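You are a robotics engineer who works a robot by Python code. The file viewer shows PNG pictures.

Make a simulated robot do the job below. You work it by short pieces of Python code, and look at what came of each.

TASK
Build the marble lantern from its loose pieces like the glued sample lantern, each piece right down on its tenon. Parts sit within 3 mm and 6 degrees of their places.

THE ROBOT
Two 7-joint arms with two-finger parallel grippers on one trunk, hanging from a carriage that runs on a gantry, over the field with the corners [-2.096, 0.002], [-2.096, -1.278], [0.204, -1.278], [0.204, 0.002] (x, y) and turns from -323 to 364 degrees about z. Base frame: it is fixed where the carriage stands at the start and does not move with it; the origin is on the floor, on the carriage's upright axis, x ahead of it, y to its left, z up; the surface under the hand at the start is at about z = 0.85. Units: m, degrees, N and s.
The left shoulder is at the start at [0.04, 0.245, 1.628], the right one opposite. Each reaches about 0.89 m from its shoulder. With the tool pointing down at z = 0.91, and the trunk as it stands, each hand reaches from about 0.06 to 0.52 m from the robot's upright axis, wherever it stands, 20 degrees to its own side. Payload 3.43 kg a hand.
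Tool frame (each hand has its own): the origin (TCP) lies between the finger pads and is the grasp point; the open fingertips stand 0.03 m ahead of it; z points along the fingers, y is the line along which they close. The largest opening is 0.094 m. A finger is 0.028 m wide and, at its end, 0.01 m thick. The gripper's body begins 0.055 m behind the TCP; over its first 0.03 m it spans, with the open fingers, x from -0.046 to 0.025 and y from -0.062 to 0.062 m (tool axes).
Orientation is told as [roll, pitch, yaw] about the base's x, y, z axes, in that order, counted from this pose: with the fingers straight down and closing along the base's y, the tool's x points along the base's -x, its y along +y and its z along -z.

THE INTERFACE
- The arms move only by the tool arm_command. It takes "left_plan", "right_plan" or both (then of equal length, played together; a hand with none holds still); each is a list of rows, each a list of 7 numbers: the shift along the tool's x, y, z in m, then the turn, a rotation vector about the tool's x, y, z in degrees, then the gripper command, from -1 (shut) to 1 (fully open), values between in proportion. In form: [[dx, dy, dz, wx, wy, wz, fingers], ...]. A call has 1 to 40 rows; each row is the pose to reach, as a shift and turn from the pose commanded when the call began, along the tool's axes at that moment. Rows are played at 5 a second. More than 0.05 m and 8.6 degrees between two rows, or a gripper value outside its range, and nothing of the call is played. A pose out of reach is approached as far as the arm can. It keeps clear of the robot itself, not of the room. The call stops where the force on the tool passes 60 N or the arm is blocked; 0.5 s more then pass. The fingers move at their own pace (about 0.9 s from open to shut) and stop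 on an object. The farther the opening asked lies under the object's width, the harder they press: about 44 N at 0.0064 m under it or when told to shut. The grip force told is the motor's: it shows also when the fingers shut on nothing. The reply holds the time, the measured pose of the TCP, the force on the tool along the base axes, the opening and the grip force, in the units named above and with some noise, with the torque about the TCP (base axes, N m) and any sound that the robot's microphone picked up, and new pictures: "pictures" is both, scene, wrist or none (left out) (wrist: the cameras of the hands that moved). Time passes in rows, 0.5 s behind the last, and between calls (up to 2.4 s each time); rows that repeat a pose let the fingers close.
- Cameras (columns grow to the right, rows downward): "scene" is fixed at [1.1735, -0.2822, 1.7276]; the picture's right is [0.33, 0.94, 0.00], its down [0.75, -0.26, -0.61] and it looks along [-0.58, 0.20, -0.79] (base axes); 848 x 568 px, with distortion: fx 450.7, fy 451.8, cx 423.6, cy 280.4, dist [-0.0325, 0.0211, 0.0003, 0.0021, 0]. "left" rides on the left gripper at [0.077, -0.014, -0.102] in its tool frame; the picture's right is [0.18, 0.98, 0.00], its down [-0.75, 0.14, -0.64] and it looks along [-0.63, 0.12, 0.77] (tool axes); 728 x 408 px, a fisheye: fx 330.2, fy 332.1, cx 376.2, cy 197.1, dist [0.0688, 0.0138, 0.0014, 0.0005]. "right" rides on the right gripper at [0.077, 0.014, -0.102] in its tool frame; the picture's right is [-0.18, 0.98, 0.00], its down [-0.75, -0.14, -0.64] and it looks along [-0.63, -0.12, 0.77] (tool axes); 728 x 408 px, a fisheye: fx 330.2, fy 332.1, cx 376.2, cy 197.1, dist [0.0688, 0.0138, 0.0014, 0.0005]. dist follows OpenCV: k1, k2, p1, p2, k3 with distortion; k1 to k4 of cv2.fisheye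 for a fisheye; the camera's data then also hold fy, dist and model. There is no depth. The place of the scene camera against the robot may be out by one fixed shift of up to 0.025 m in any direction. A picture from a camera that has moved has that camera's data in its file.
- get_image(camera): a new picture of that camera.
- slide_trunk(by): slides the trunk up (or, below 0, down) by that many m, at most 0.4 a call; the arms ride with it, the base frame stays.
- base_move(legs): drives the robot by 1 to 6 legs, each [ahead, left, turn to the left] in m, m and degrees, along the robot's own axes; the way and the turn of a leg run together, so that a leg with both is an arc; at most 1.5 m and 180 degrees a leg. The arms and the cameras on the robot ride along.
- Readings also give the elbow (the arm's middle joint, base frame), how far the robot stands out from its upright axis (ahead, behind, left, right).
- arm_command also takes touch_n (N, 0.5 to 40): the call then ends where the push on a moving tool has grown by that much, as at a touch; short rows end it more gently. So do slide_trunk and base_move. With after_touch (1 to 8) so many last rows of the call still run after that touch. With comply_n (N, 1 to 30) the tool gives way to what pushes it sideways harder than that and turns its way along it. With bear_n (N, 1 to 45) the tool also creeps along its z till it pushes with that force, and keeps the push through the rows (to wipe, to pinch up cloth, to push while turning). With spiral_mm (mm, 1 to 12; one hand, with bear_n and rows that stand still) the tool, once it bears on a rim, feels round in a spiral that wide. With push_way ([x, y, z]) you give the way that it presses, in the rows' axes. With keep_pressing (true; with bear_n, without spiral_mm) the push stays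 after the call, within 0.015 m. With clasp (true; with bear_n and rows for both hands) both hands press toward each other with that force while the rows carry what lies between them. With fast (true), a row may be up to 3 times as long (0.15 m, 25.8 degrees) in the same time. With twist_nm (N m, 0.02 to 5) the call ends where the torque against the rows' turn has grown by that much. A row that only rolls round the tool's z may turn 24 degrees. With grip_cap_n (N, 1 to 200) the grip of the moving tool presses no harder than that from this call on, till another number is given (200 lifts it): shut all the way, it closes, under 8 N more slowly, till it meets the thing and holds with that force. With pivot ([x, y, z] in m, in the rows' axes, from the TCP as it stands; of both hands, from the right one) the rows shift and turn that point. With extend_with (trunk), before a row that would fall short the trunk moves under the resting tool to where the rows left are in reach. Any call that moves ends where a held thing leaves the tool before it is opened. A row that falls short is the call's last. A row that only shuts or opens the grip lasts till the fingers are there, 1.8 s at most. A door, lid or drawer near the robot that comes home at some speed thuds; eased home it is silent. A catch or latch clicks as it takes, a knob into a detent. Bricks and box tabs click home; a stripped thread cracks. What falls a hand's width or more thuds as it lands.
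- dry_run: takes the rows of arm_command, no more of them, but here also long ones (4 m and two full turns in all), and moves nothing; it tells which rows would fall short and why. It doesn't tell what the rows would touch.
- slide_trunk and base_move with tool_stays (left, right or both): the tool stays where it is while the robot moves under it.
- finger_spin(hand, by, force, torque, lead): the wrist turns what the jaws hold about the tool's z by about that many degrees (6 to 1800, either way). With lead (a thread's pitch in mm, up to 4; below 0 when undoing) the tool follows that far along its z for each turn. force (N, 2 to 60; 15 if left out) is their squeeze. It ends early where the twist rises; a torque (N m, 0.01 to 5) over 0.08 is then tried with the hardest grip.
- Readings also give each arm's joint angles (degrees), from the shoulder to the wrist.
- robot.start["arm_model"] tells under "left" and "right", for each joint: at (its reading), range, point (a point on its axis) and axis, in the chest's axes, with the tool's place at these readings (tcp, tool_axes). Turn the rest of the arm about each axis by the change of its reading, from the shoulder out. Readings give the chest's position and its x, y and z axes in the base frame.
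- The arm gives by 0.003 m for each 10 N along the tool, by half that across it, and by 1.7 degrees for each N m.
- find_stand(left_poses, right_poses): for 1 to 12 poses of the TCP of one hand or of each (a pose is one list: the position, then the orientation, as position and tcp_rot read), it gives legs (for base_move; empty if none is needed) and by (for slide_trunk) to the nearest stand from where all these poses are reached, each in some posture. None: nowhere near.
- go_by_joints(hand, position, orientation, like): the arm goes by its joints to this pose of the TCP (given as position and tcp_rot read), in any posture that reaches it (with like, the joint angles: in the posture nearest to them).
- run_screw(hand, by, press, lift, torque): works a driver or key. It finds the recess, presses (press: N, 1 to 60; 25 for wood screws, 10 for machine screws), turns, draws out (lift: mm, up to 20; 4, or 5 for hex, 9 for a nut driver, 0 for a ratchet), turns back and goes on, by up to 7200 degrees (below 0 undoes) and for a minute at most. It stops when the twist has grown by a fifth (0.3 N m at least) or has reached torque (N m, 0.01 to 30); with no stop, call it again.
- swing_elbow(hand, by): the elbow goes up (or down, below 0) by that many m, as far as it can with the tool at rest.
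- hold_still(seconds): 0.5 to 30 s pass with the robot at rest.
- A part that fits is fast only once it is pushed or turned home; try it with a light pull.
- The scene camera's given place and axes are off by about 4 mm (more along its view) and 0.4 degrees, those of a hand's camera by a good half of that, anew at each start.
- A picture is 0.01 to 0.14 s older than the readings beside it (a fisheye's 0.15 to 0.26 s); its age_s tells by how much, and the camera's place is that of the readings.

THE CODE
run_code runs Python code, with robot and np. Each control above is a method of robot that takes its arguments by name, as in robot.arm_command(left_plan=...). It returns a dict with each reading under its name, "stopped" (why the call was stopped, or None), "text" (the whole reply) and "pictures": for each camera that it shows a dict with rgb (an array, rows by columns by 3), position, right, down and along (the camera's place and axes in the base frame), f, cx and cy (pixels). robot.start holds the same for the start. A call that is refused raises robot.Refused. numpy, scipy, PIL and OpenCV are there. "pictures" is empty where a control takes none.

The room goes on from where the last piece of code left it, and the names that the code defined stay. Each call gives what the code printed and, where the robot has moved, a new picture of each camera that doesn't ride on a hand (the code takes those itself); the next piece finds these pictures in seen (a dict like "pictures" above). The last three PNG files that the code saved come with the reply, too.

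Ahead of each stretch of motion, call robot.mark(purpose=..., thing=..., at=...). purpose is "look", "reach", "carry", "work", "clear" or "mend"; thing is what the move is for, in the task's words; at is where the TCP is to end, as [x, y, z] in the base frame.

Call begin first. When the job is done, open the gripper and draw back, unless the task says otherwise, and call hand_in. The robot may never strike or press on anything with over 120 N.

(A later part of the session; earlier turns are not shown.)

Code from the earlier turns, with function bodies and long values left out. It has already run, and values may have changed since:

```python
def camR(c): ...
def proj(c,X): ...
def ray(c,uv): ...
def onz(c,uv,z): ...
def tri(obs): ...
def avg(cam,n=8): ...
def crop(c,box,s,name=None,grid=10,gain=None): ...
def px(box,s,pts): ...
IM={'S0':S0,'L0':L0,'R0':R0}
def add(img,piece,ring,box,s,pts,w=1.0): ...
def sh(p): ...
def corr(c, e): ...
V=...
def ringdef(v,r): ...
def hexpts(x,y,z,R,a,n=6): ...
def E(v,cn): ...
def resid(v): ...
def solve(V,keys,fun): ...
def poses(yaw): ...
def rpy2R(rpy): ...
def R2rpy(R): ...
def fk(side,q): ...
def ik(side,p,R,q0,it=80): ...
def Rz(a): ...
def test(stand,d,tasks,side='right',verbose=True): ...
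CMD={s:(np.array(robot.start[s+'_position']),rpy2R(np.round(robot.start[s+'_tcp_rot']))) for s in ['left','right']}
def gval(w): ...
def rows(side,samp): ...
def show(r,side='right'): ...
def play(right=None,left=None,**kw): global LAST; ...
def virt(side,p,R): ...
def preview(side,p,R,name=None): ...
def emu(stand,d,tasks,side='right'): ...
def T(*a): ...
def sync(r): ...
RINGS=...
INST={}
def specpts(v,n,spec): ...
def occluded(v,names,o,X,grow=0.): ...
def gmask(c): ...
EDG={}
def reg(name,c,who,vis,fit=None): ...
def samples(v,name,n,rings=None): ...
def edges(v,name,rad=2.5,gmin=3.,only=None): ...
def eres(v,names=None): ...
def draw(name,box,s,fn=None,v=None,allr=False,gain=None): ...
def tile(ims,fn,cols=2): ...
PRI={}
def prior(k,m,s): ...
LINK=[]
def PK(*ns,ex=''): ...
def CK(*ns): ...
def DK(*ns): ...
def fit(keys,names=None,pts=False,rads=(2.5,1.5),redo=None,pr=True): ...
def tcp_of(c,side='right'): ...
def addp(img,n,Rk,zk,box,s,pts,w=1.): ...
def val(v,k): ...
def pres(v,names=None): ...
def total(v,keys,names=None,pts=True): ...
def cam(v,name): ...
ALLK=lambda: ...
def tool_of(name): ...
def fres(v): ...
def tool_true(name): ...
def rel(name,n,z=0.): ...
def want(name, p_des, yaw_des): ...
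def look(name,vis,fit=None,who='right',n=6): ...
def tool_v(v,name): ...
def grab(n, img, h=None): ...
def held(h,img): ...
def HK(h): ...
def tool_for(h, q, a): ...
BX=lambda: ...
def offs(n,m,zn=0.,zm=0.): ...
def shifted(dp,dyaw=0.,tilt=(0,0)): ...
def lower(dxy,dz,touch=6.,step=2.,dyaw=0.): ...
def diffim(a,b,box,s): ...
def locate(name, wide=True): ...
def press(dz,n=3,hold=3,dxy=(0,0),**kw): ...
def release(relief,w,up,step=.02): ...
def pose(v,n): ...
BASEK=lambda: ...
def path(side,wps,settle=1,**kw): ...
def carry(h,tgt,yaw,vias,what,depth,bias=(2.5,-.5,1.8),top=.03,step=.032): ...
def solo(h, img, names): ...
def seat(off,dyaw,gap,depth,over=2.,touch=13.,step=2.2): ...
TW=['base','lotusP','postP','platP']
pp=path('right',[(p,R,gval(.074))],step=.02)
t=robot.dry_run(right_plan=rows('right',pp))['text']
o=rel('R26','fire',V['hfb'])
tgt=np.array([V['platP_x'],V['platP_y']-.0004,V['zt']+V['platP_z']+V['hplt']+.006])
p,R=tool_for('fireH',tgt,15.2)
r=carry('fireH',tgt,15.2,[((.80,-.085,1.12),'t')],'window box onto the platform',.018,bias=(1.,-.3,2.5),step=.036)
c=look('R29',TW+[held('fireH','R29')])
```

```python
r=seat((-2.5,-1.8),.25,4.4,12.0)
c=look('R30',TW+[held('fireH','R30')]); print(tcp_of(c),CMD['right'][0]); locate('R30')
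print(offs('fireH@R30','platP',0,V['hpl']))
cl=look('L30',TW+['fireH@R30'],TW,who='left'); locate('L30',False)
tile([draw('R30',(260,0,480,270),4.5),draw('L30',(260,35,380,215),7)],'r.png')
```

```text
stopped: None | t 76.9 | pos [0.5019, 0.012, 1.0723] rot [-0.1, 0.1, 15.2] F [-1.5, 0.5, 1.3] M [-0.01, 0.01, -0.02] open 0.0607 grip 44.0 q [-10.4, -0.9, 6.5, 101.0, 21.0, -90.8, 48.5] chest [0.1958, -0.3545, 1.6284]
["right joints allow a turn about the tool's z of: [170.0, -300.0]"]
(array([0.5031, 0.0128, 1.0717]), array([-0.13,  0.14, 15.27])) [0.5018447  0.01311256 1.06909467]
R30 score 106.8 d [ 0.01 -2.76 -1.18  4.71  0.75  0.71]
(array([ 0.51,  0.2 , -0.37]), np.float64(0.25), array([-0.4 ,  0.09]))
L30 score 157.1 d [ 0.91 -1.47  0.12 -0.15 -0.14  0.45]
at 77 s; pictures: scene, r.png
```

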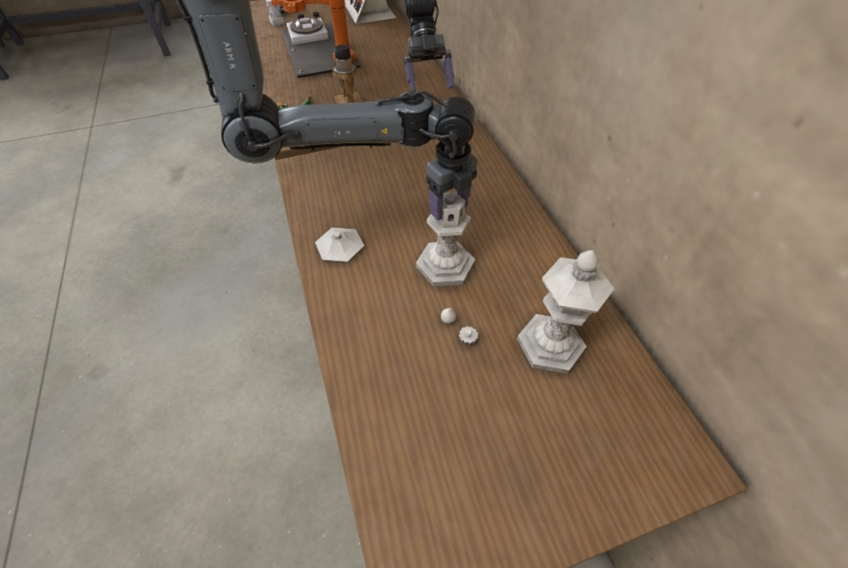

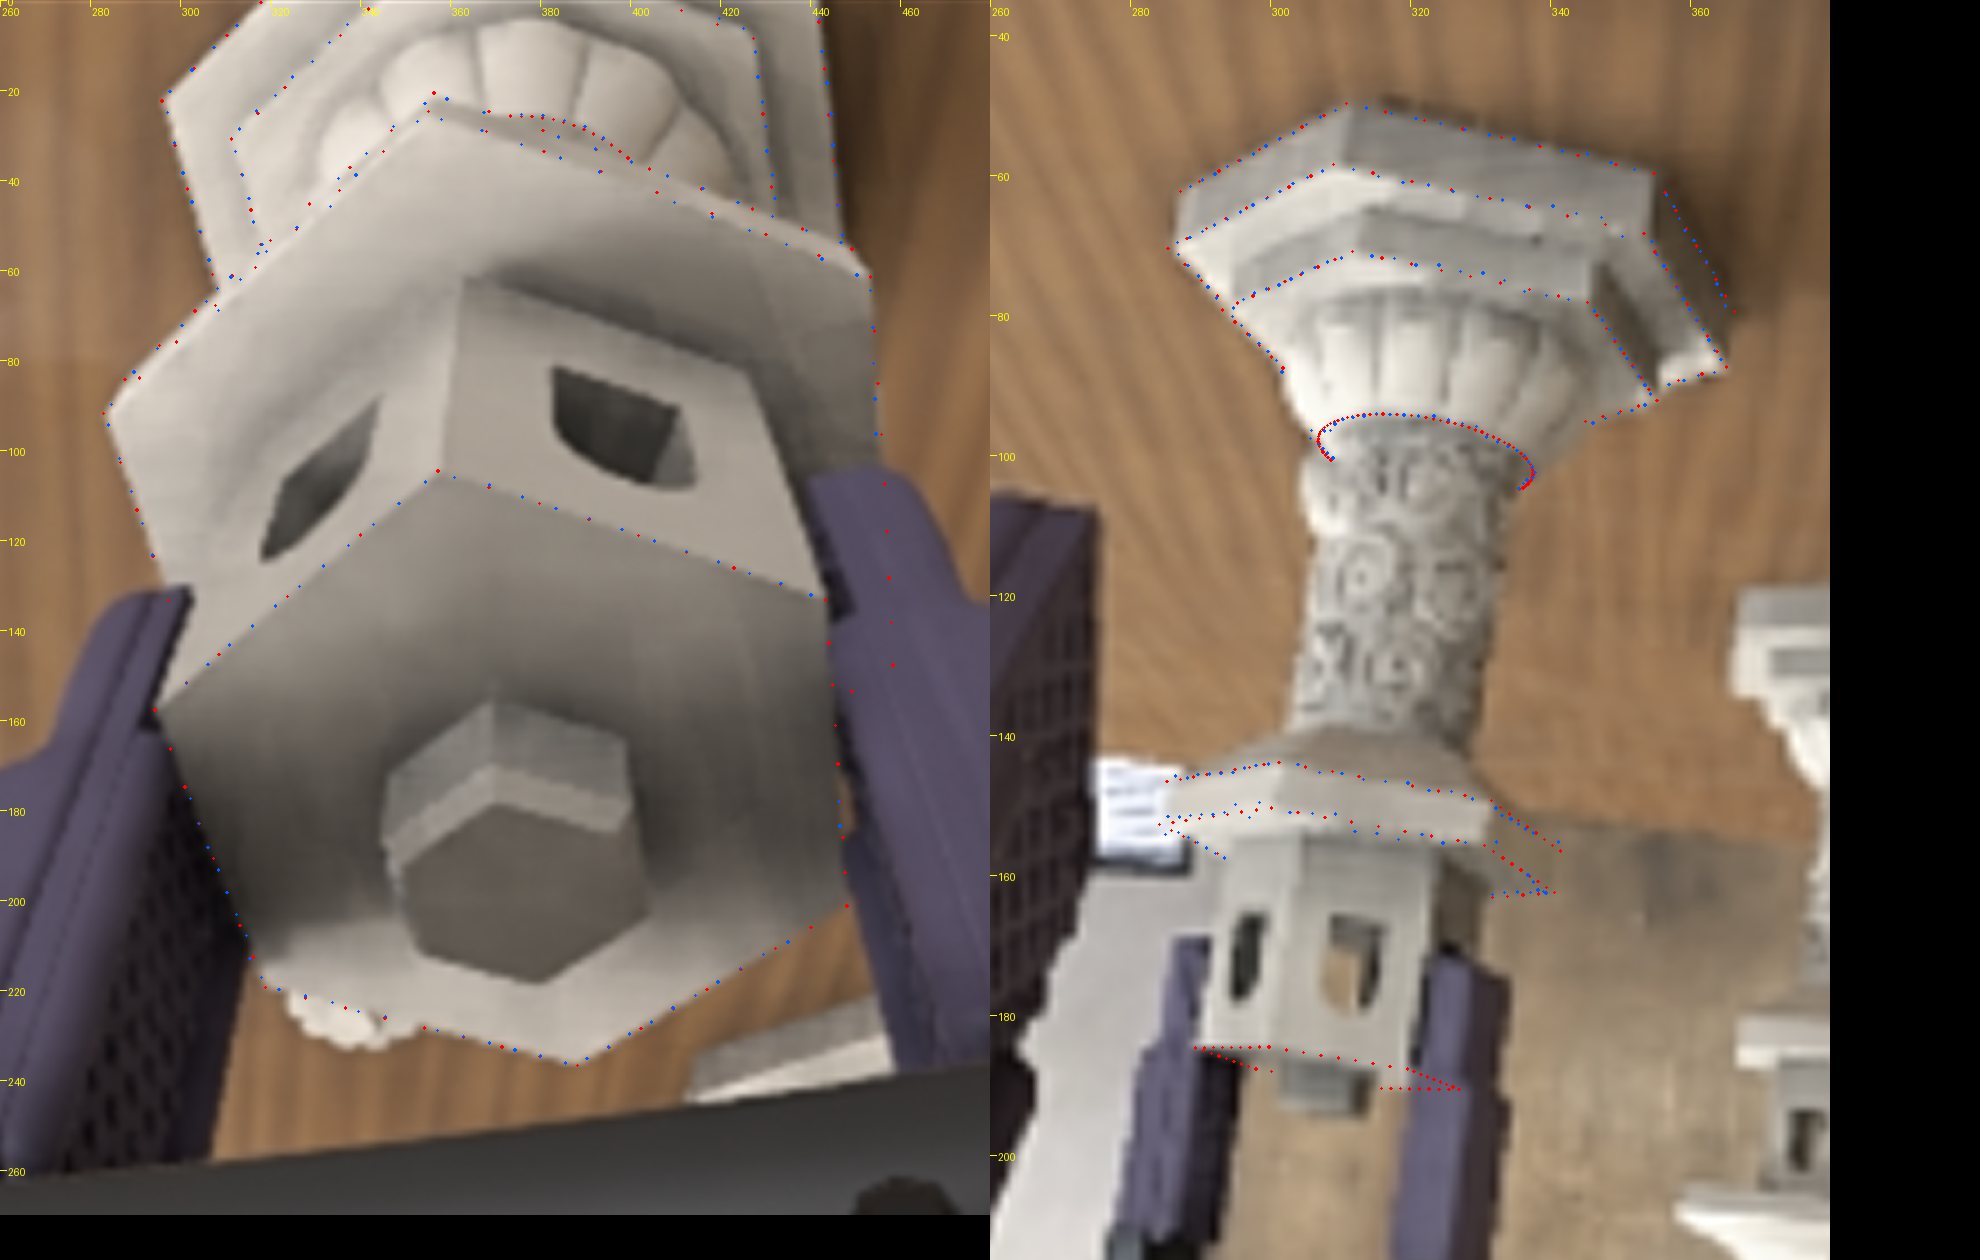

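```python
robot.mark(purpose='clear',thing='window box',at=[float(x) for x in CMD['right'][0]+(0,0,.064)])
r=release(1.2,.082,(0,0,.062),step=.022)
INST['fireP']='fire'; V.update(fireP_x=V['platP_x']+.0005,fireP_y=V['platP_y'],fireP_a=15.2,fireP_z=V['platP_z']+V['hpl'])
TW=['base','lotusP','postP','platP','fireP']
for k in [k for k in EDG if k[0] in('R24','L24','R29','L29','R30','L30')]: EDG.pop(k)
c=look('R31',TW); print(tcp_of(c),CMD['right'][0]); locate('R31')
cl=look('L31',TW,who='left'); locate('L31',False)
sd=fit(PK('platP','fireP',ex='z')+DK('R31','L31'),names=['R31','L31'],rads=(2.5,1.5))
print(offs('fireP','platP',0,V['hpl']),offs('platP','base'),offs('fireP','base'),'top',V['fireP_z']+V['hfb'],'sample',V['zrfb'])
tile([draw('R31',(260,0,480,270),4.5),draw('L31',(260,35,380,215),7)],'r.png')
for yaw in (5.7,65.7):
    q=np.array([V['roof_x'],V['roof_y'],.95])
    pp=path('right',[((.42,-.11,1.135),yaw,gval(.05)),(q+(0,0,.08),yaw,gval(.04)),(q,yaw,gval(.04)),(q-(0,0,.035),yaw,gval(.04))],blend=.06)
    print(yaw,robot.dry_run(right_plan=rows('right',pp))['text'])
```

```text
stopped: None | t 79.0 | pos [0.5017, 0.0093, 1.1354] rot [-0.1, 0.1, 15.2] F [-0.3, 0.4, -0.5] M [0.01, 0.02, -0.02] open 0.0815 grip 0.1 q [-11.3, 3.6, 3.4, 111.4, 22.1, -101.3, 51.7] chest [0.1959, -0.3545, 1.6284]
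["right joints allow a turn about the tool's z of: [150.0, -170.0]"]
(array([0.5024, 0.01  , 1.1358]), array([-0.13,  0.06, 15.24])) [0.5018447  0.01311256 1.13229467]
R31 score 124.4 d [ 0.07 -3.31  1.36  0.16 -0.61 -0.28]
L31 score 180.3 d [ 1.15 -1.12 -0.7  -0.09 -0.19  0.14]
{'platP_x': (502.08, 0.4), 'platP_y': (12.43, 0.2), 'platP_a': (14.98, 0.24), 'platP_z': (139.59, 0.3), 'fireP_x': (502.34, 0.43), 'fireP_y': (12.76, 0.22), 'fireP_a': (15.06, 0.34), 'fireP_z': (165.29, 0.37)}
rms px {'R31': 0.27, 'L31': 0.34}
(array([ 0.26,  0.32, -0.22]), np.float64(0.08), array([0., 0.])) (array([  1.33,   0.67, 139.59]), np.float64(-0.4), array([0., 0.])) (array([  1.6 ,   0.99, 165.29]), np.float64(-0.32), array([0., 0.])) top 0.21842589087381437 sample 0.21933666829881734
5.7 every row is in reach
65.7 every row is in reach
at 79 s; pictures: scene, r.png
```

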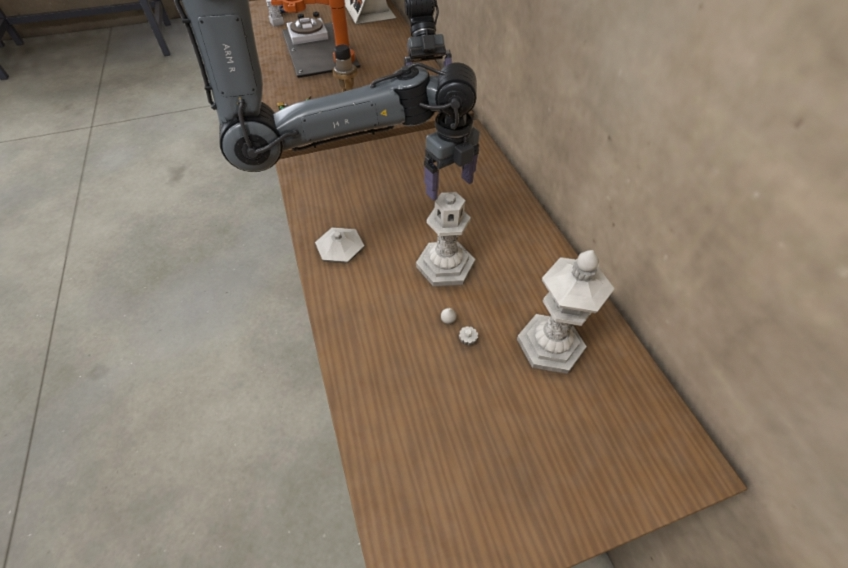

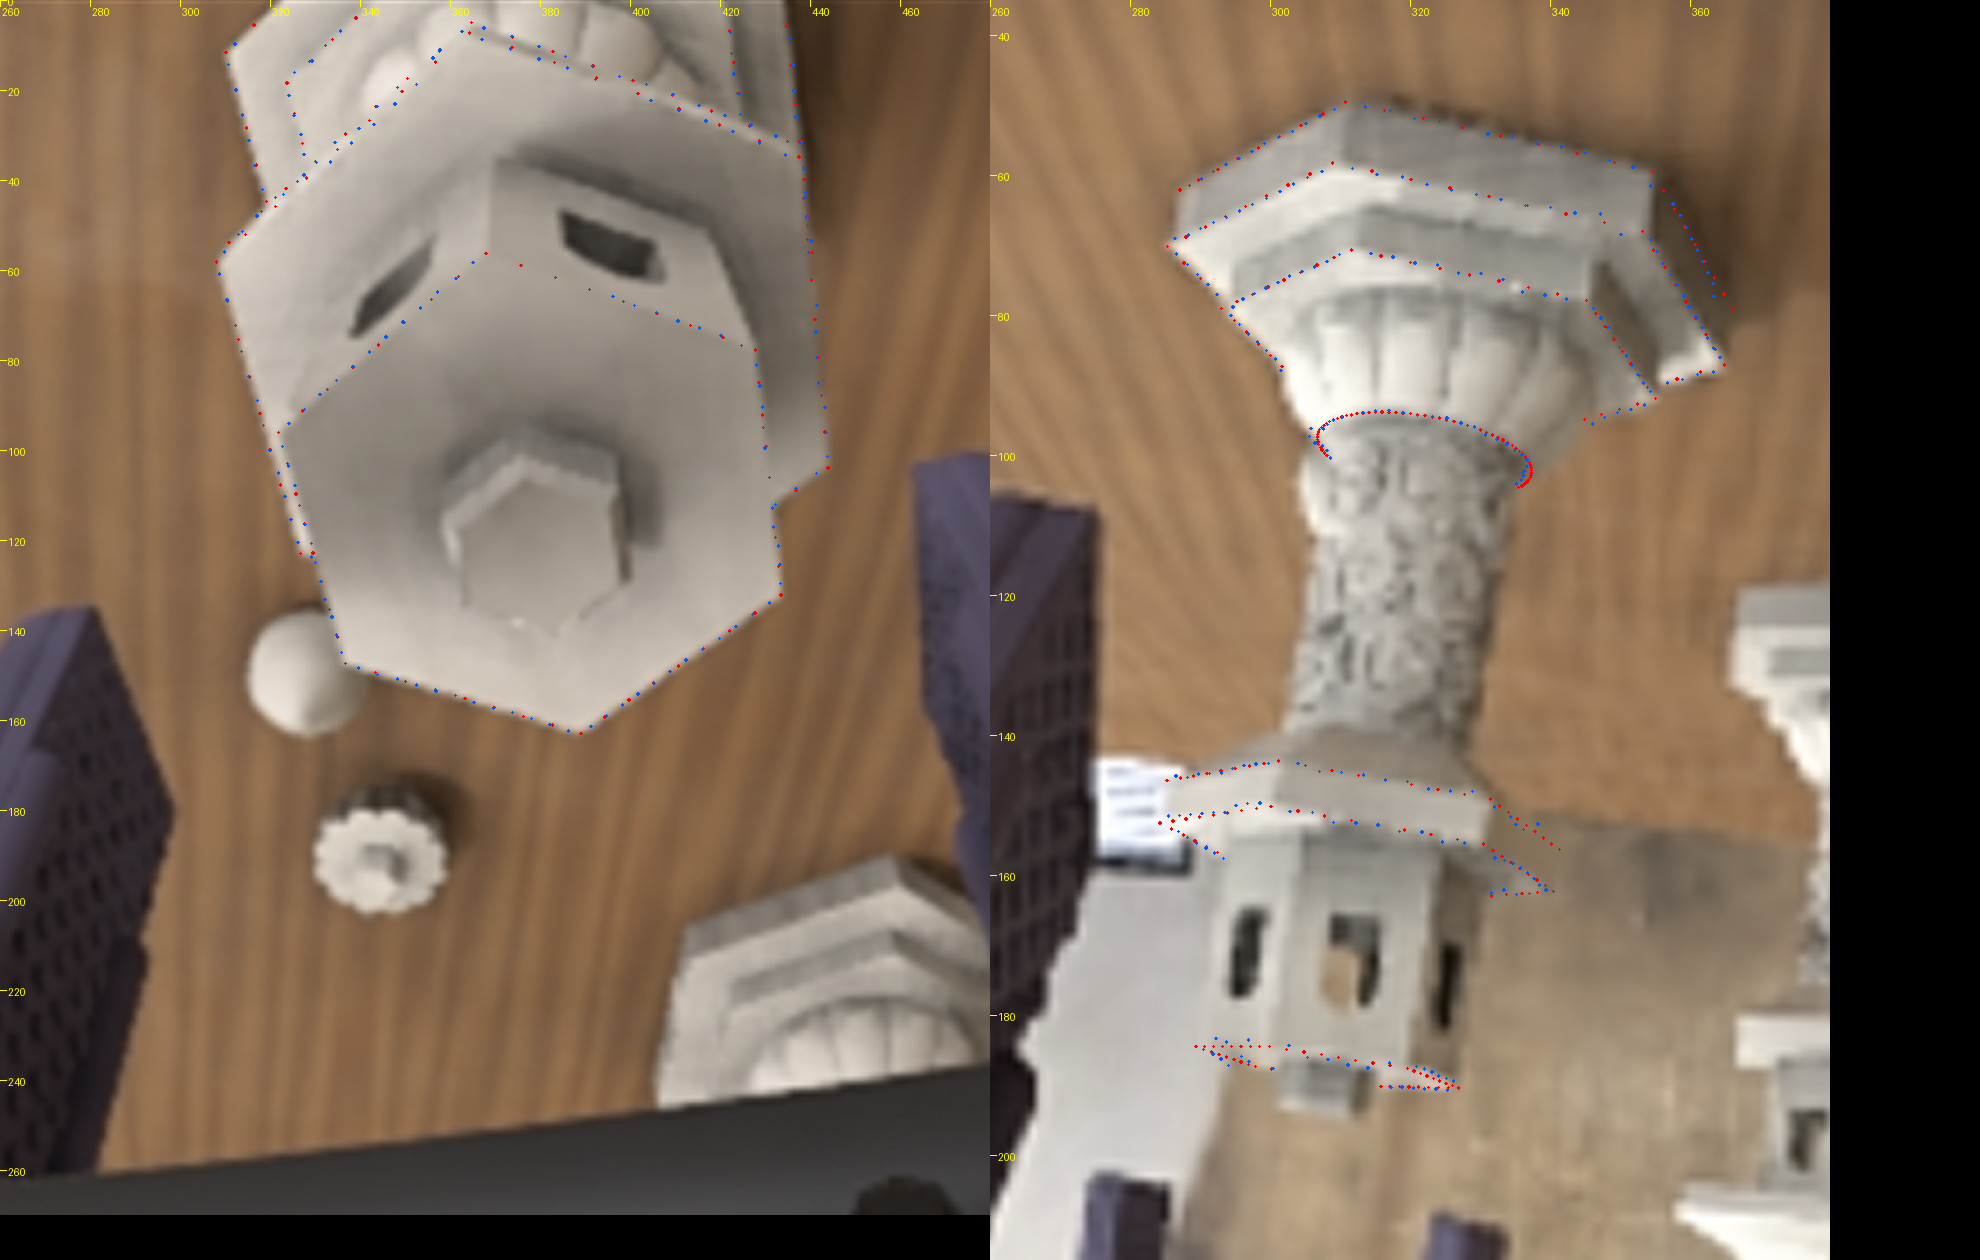

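```python
robot.mark(purpose='reach',thing='roof of the lantern',at=[float(V['roof_x']),float(V['roof_y']),.918])
q=np.array([V['roof_x'],V['roof_y'],.945])
pp=path('right',[((.41,-.12,1.135),5.7,gval(.05)),(q+(0,0,.08),5.7,gval(.04)),(q,5.7,gval(.04))],blend=.07)
r=play(right=pp)
c=look('R32',['roof']); print(tcp_of(c),CMD['right'][0]); locate('R32')
print(rel('R32','roof',V['hru']))
draw('R32',(230,0,520,230),5,'r.png',allr=True); crop(c,(335,80,415,175),12,'s.png',gain=(60,220))
```

```text
stopped: None | t 81.8 | pos [0.3493, -0.2309, 0.9471] rot [0.0, 0.0, 5.5] F [0.2, 0.9, -0.6] M [-0.01, -0.03, -0.01] open 0.0398 grip 0.0 q [-39.2, 4.6, -21.2, 97.9, 18.9, -58.2, 88.9] chest [0.1958, -0.3545, 1.6283]
["right joints allow a turn about the tool's z of: [30.0, -360.0]"]
(array([ 0.3508, -0.2303,  0.9486]), array([-0.14,  0.01,  5.44])) [ 0.35056976 -0.22917493  0.945     ]
R32 score 58.0 d [ 0.68 -0.1   1.6   0.05 -0.04 -0.06]
(array([ -1.23,   0.51, -60.39]), np.float64(0.23), array([-0.14,  0.01,  5.44]))
at 82 s; pictures: scene, r.png, s.png
```

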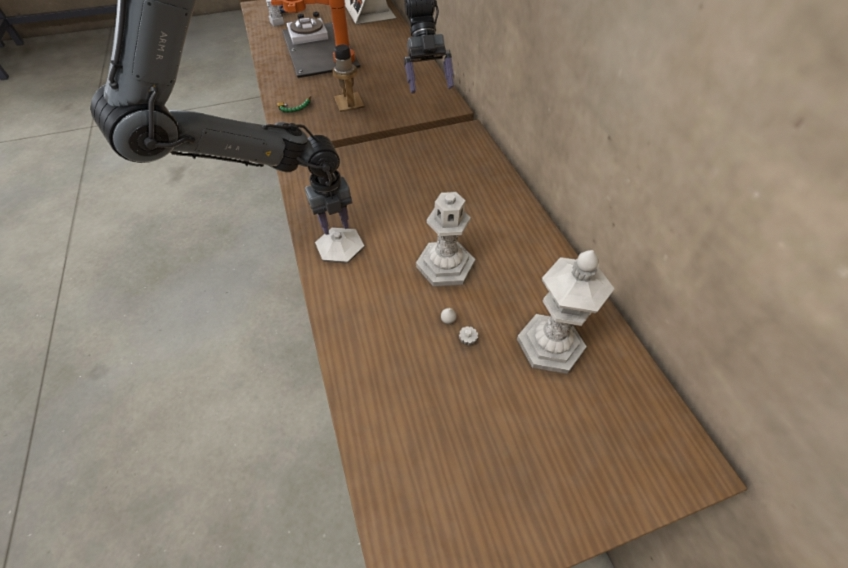

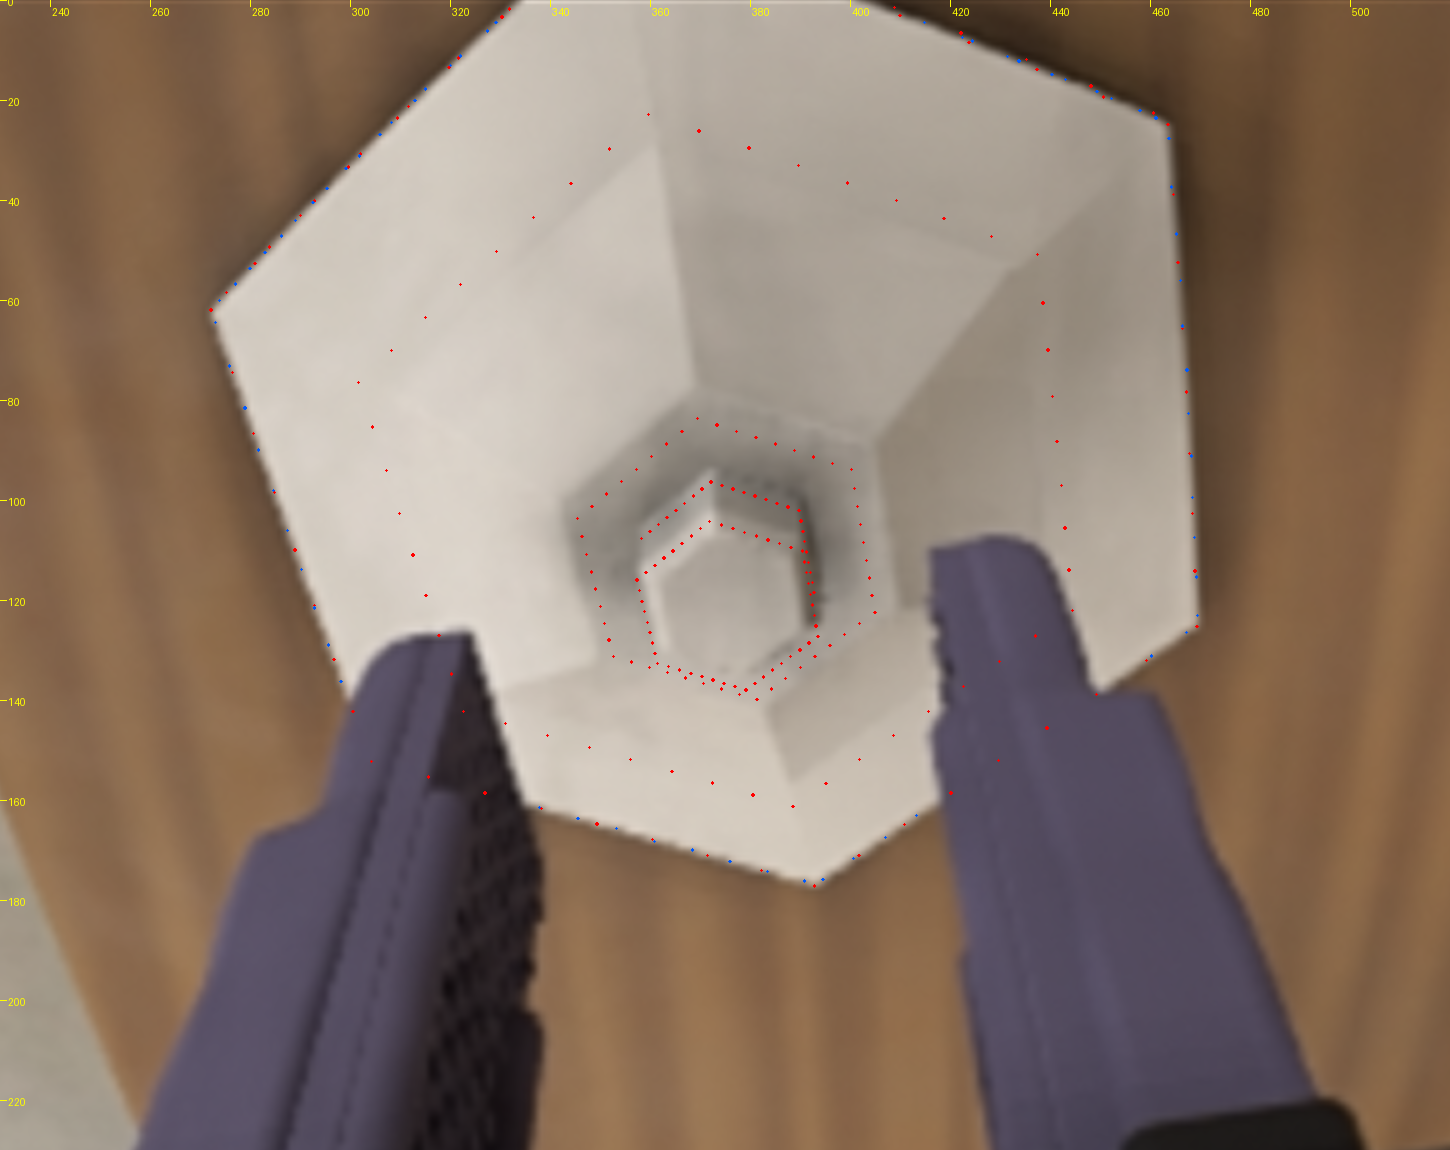

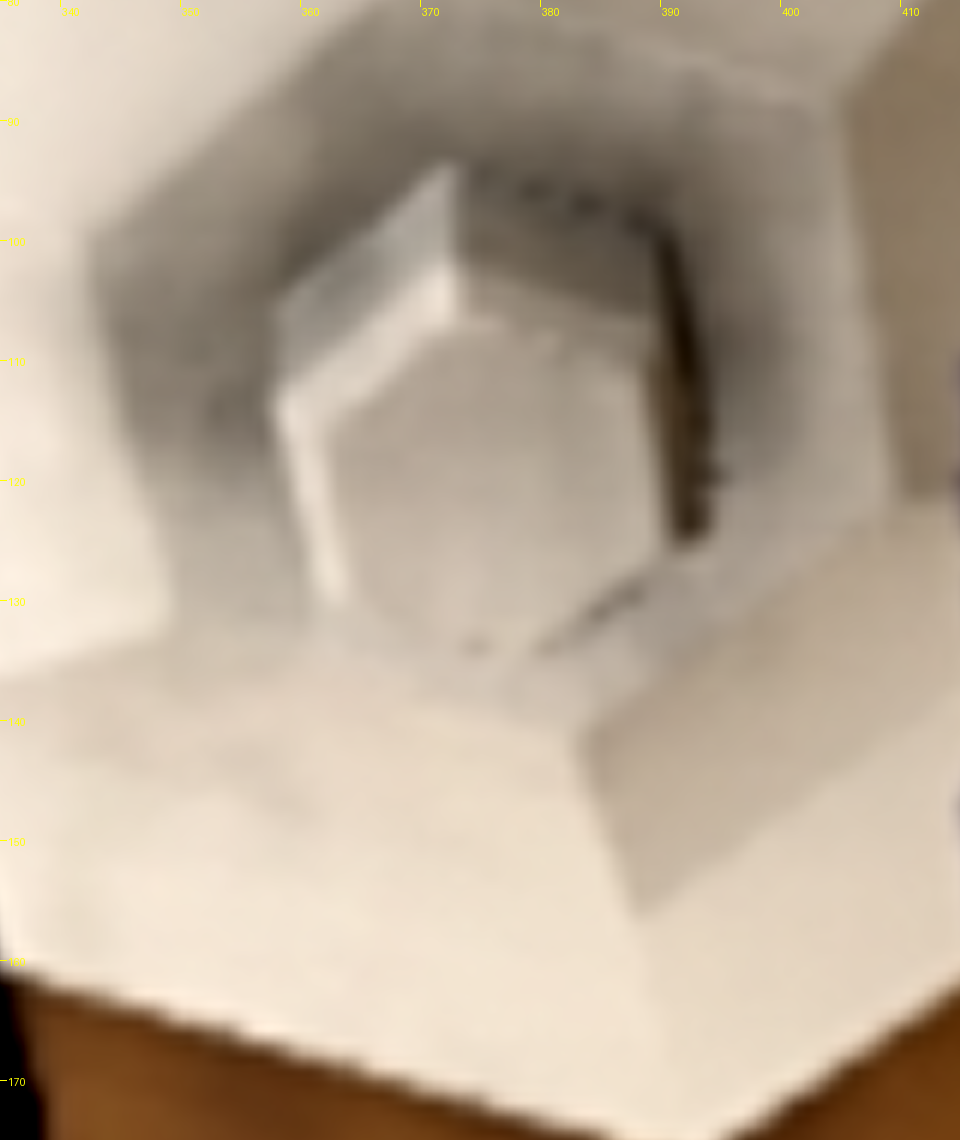

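```python
V['Rrtc']=.008
addp('R32','roof','Rru','hru',(335,80),12,[(88,240),(170,632),(580,738),(895,505),(838,100)])
addp('R32','roof','Rru','hru',(230,0),5,[(696,387)])
addp('R32','roof','Rrt','hru',(335,80),12,[(455,160),(275,303),(660,218)],.5)
addp('R32','roof','Rrtc','hrt',(335,80),12,[(462,325),(325,435),(345,600),(668,548),(640,372)],.6)
addp('R32','roof','Rrm','hrm',(230,0),5,[(658,145),(1010,270),(792,783)],.6)
addp('L2','roof','Rrt','hru',(105,0),8,[(1403-960,966-690),(1449-960,975-690),(1482-960,1000-690)],.5)
addp('L2','roof','Rrm','hrm',(105,0),8,[(1590-960,775-690),(1660-960,950-690)],.3)
for k in ['hru','hrt','Rru','Rrt','Rrm','hrm']: PRI[k]=(V[k],.005)
LINK[4]=lambda v:((v['hrt']-v['hru'])-.0115)/.001
sd=fit(['hru','hrt','Rru','Rrt','Rrtc','Rrm','hrm']+PK('roof')+DK('R32'),names=['R32','L2'],rads=(1.5,),redo=['R32'])
print(np.round(pres(V,['R32'])*.4,1)); print(rel('R32','roof',V['hru']))
tile([draw('R32',(300,10,460,180),6,allr=True),draw('L2',(135,0,215,55),12,allr=True)],'r.png')
```

```text
{'hru': (33.97, 0.3), 'hrt': (45.79, 0.4), 'Rru': (19.8, 0.12), 'Rrt': (10.35, 0.27), 'Rrtc': (8.05, 0.18), 'Rrm': (41.52, 0.25), 'hrm': (15.81, 0.69), 'roof_x': (351.14, 0.41), 'roof_y': (-229.34, 0.29), 'roof_a': (5.67, 0.14)}
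rms px {'R32': 0.32, 'L2': 0.26}
[-1.2  0.3  0.5 -0.6 -0.9  0.4  0.  -0.2 -0.3  0.6 -0.4 -0.4 -0.3  0.2
  0.   0.1  0.3  0.7 -0.3 -0.2 -0.6 -0.   0.4 -0.1 -0.  -0.1 -0.2  0.3
 -0.1 -0.2  0.3  0.  -0.3 -0.4]
(array([ -1.23,   0.73, -62.92]), np.float64(0.22), array([-0.09, -0.  ,  5.45]))
at 82 s; pictures: r.png
```

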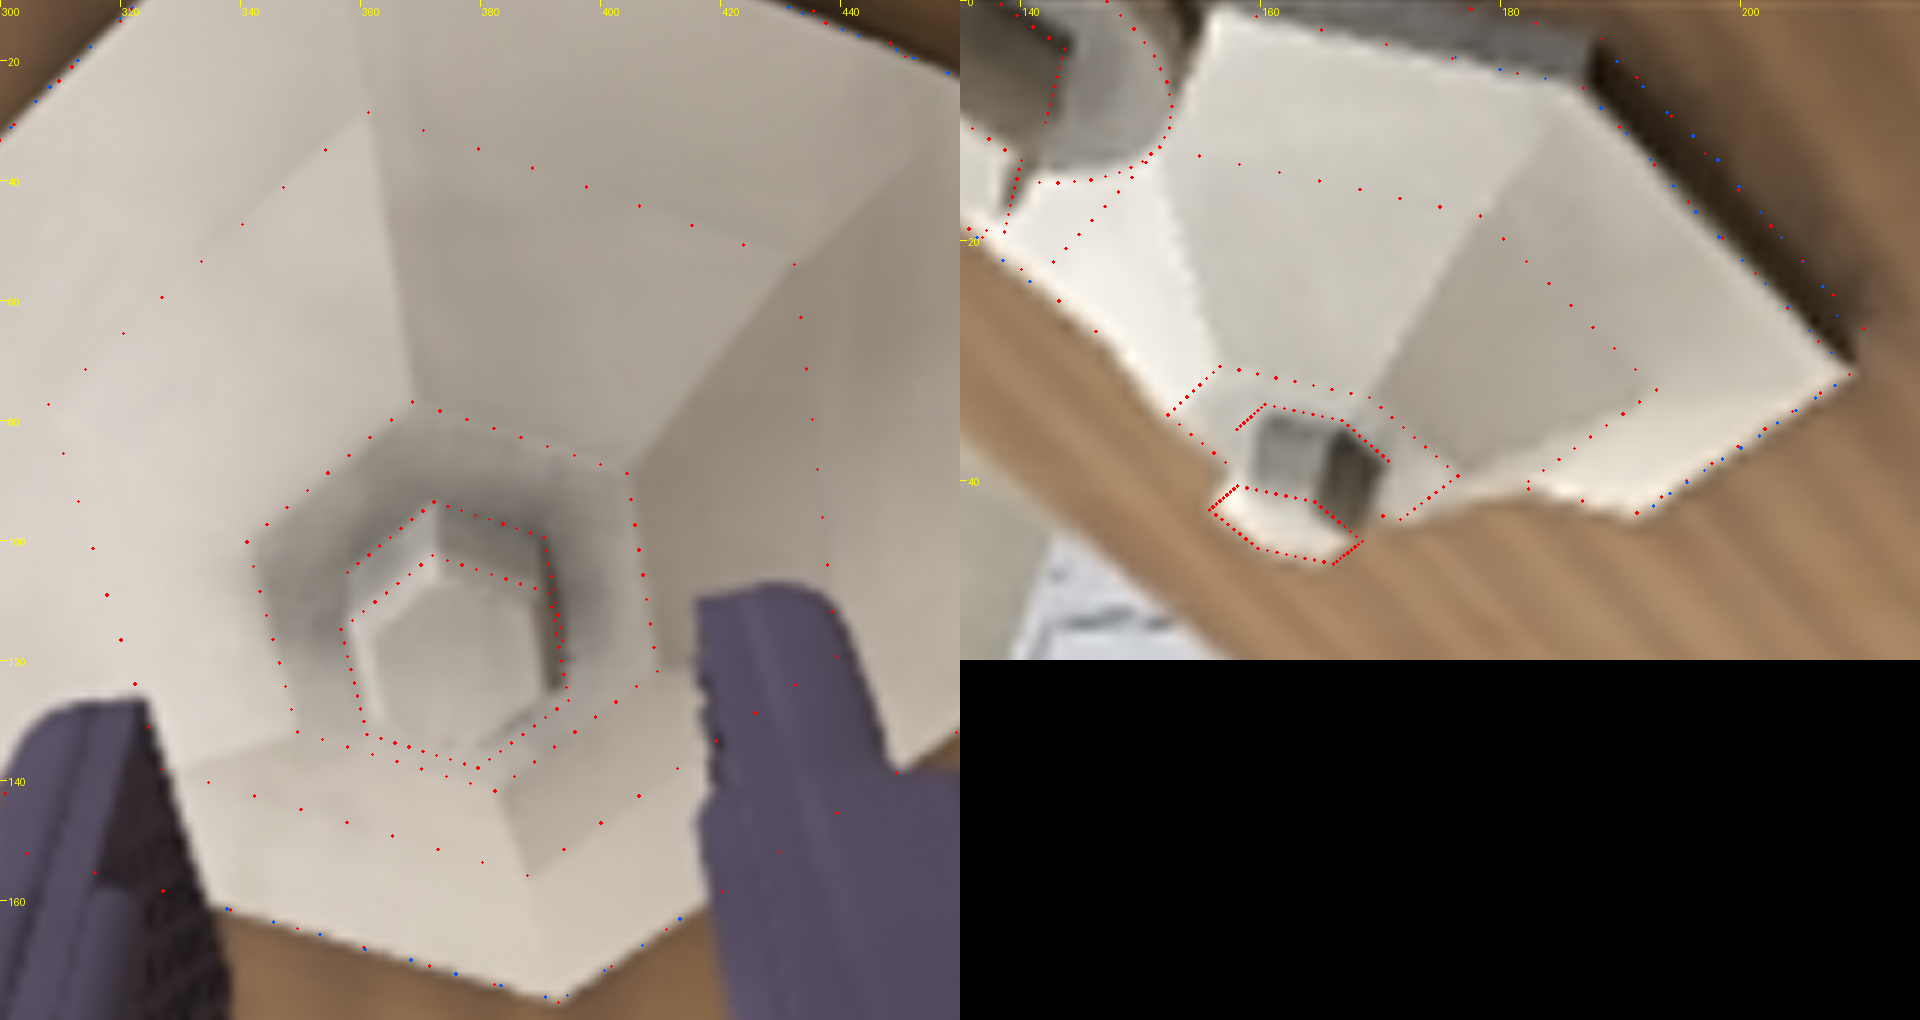

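```python
RINGS['roof']=[(0,1),(2,1)]
p,R=want('R32',(V['roof_x'],V['roof_y'],V['zt']+V['hru']+.031),V['roof_a'])
r=play(right=path('right',[(p,R,gval(.028))],step=.011))
c=look('R33',['roof']); print(tcp_of(c),CMD['right'][0]); locate('R33'); o=rel('R33','roof',V['hru']); print(o)
draw('R33',(230,0,520,230),5,'r.png',allr=True)
```

```text
stopped: None | t 83.6 | pos [0.3495, -0.2305, 0.9165] rot [-0.1, -0.1, 5.8] F [0.3, 0.0, 0.3] M [0.0, 0.0, -0.02] open 0.032 grip 0.0 q [-36.1, 3.3, -19.9, 90.3, 15.6, -54.1, 90.7] chest [0.1967, -0.3549, 1.6292]
["right joints allow a turn about the tool's z of: [30.0, -360.0]"]
(array([ 0.3503, -0.2295,  0.917 ]), array([-0.06, -0.13,  5.92])) [ 0.34934117 -0.22844912  0.91308068]
R33 score 67.7 d [-0.41 -0.94  2.91  0.66 -0.01 -0.38]
(array([ -0.31,   0.63, -29.74]), np.float64(-0.23), array([-0.05, -0.17,  5.9 ]))
at 84 s; pictures: scene, r.png
```

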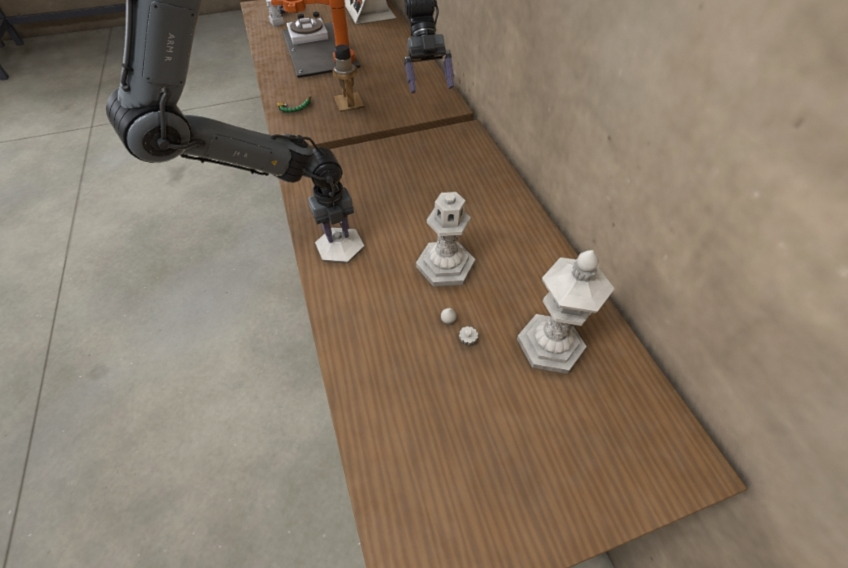

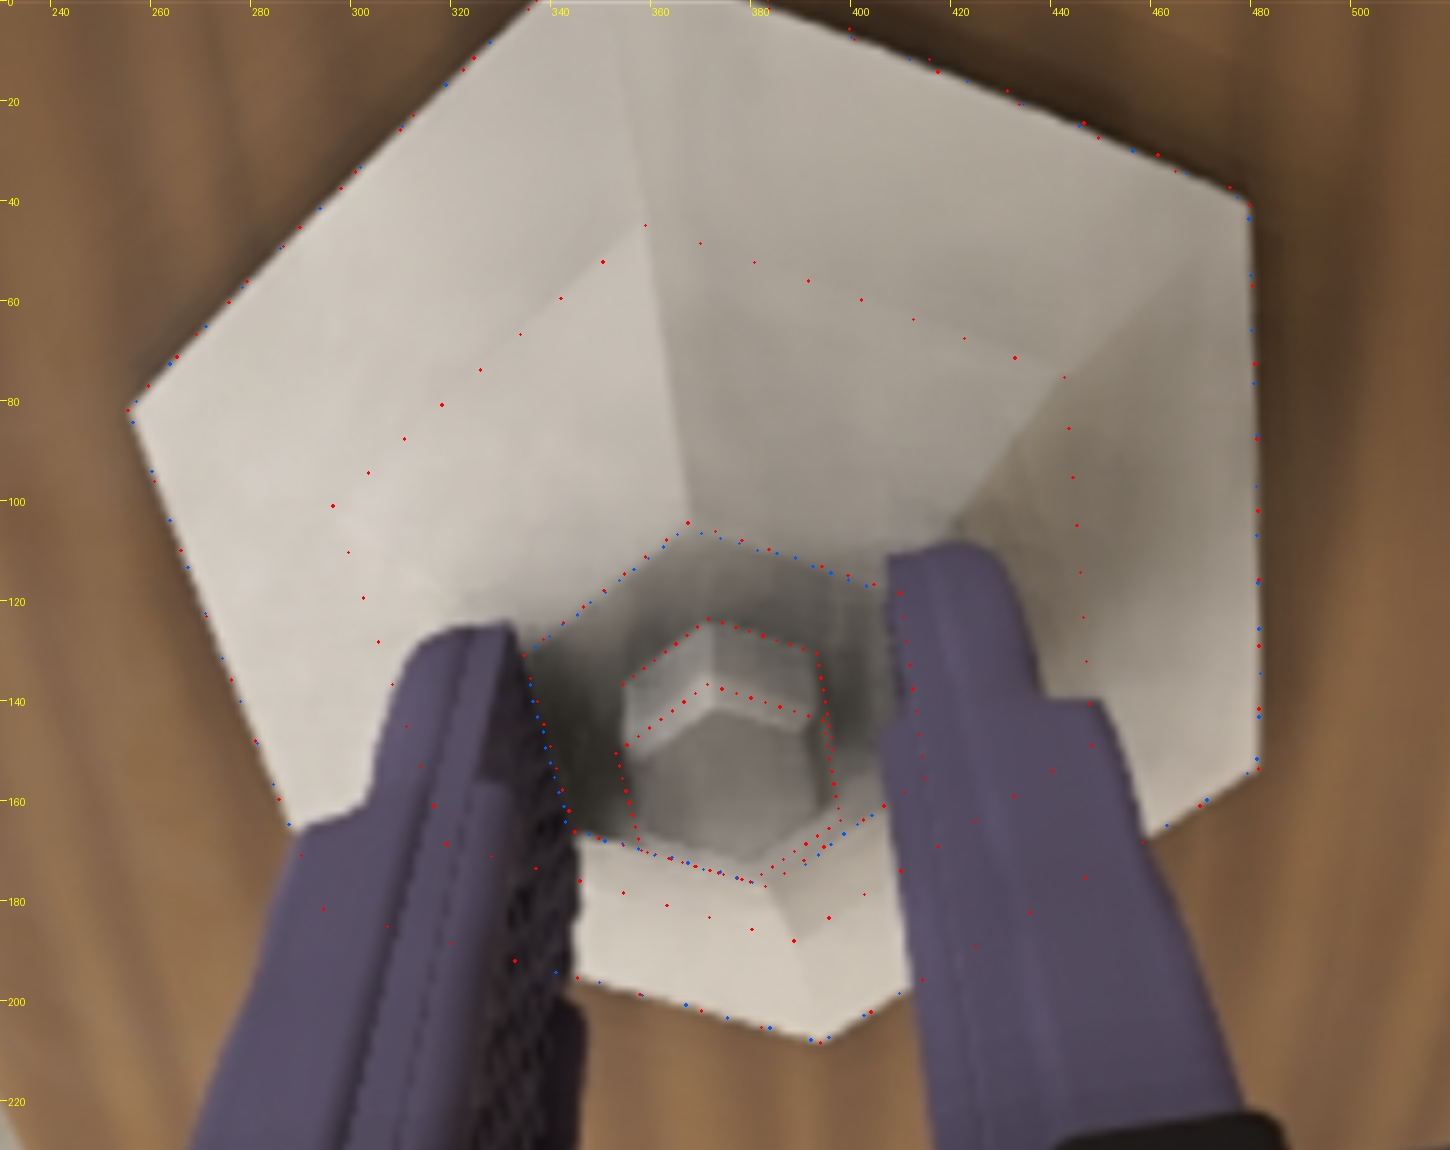

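```python
r=play(right=[(*CMD['right'],-1.)]); grab('roof','R33')
c=look('R34',[held('roofH','R34')]); sd=fit(HK('roofH'),names=['R34'],rads=(4,2.5,1.5)); print(tcp_of(c))
draw('R34',(230,0,520,230),4,'r.png',allr=True)
```

```text
stopped: None | t 84.2 | pos [0.3494, -0.2303, 0.9165] rot [-0.1, 0.0, 5.8] F [-0.9, 0.2, 1.0] M [0.03, -0.21, -0.03] open 0.0172 grip 44.3 q [-36.1, 3.3, -19.9, 90.2, 15.6, -54.1, 90.7] chest [0.1967, -0.3549, 1.6292]
["right joints allow a turn about the tool's z of: [30.0, -360.0]"]
roofH [ -0.42   0.72 -63.71] -0.23 [ 0.05  0.17 -0.  ]
{'roofH_x': (-0.52, 0.09), 'roofH_y': (0.21, 0.07), 'roofH_z': (-63.65, 0.15), 'roofH_a': (-0.1, 0.17), 'roofH_tx': (-0.24, 2.6), 'roofH_ty': (7.89, 2.59)}
rms px {'R34': 0.24}
(array([ 0.3503, -0.2292,  0.917 ]), array([-0.03, -0.12,  5.91]))
at 84 s; pictures: scene, r.png
```

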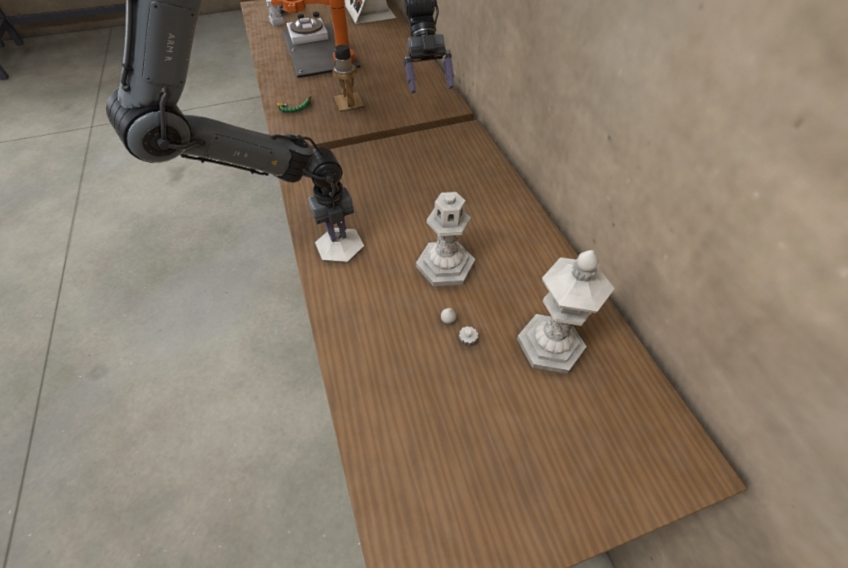

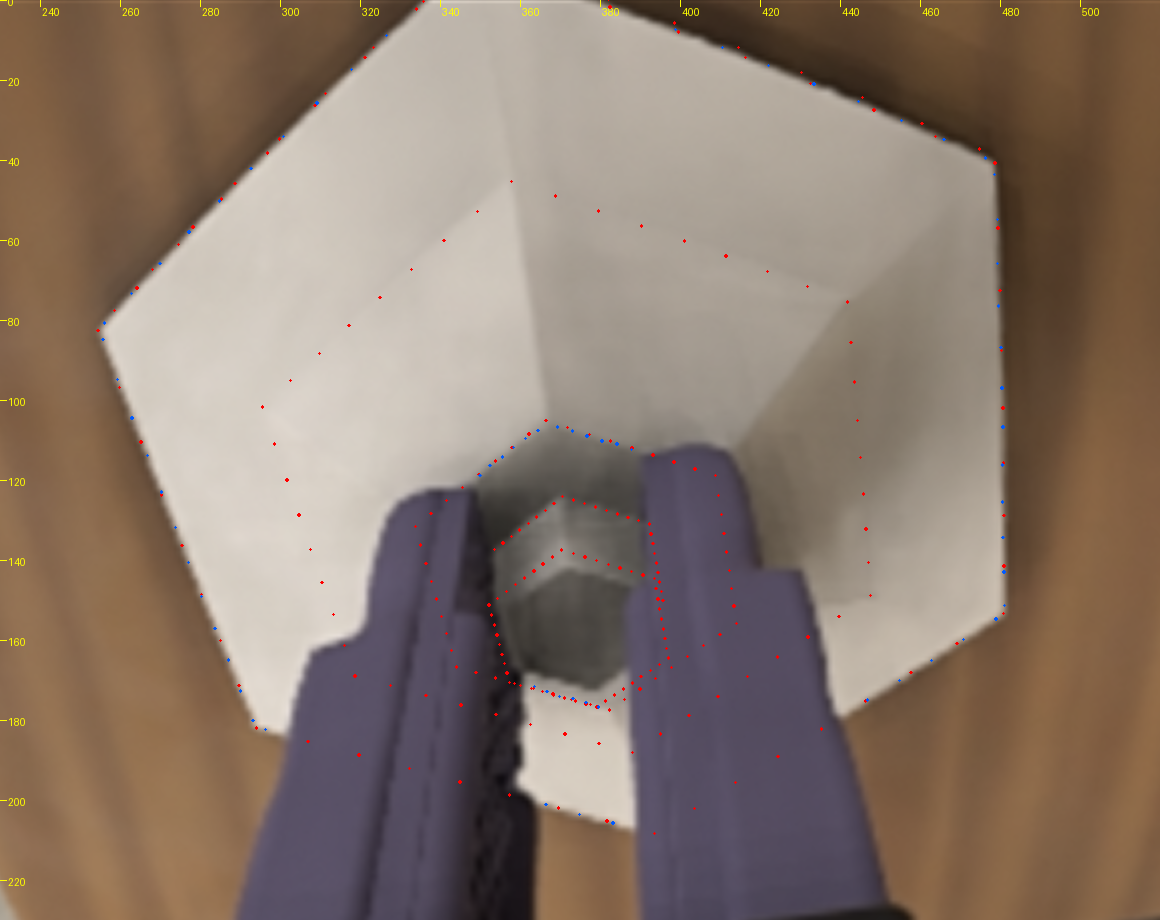

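```python
V['roofH_tx']=.0008; V['roofH_ty']=.003; PRI['roofH_tx']=(.0008,.002); PRI['roofH_ty']=(.003,.002)
tgt=np.array([V['fireP_x']-.0005,V['fireP_y']-.0004,V['zt']+V['fireP_z']+V['hfb']+.0115+.009])
p,R=tool_for('roofH',tgt,15.2)
robot.mark(purpose='carry',thing='roof onto the window box',at=[float(x) for x in p-(0,0,.02)])
r=play(right=path('right',[(CMD['right'][0]+(0,0,.03),None,None)],step=.012))
c=look('R35',[held('roofH','R35')]); sd=fit(HK('roofH'),names=['R35'],rads=(4,2.5,1.5)); print(tcp_of(c))
diffim(IM['R34'],IM['R35'],(230,0,520,230),4).save('r.png')
```

```text
stopped: None | t 85.5 | pos [0.3499, -0.2323, 0.9461] rot [-0.1, 0.0, 5.8] F [-0.5, -0.2, -5.2] M [-0.03, 0.02, 0.01] open 0.0172 grip 44.3 q [-38.9, 4.7, -21.2, 97.4, 18.4, -58.0, 89.1] chest [0.1967, -0.355, 1.6292]
["right joints allow a turn about the tool's z of: [30.0, -360.0]"]
{'roofH_x': (-0.49, 0.09), 'roofH_y': (0.21, 0.07), 'roofH_z': (-63.67, 0.15), 'roofH_a': (-0.06, 0.16), 'roofH_tx': (0.33, 1.74), 'roofH_ty': (5.47, 1.94)}
rms px {'R35': 0.29}
(array([ 0.351 , -0.2311,  0.9466]), array([-0.09, -0.  ,  5.84]))
at 86 s; pictures: scene, r.png
```

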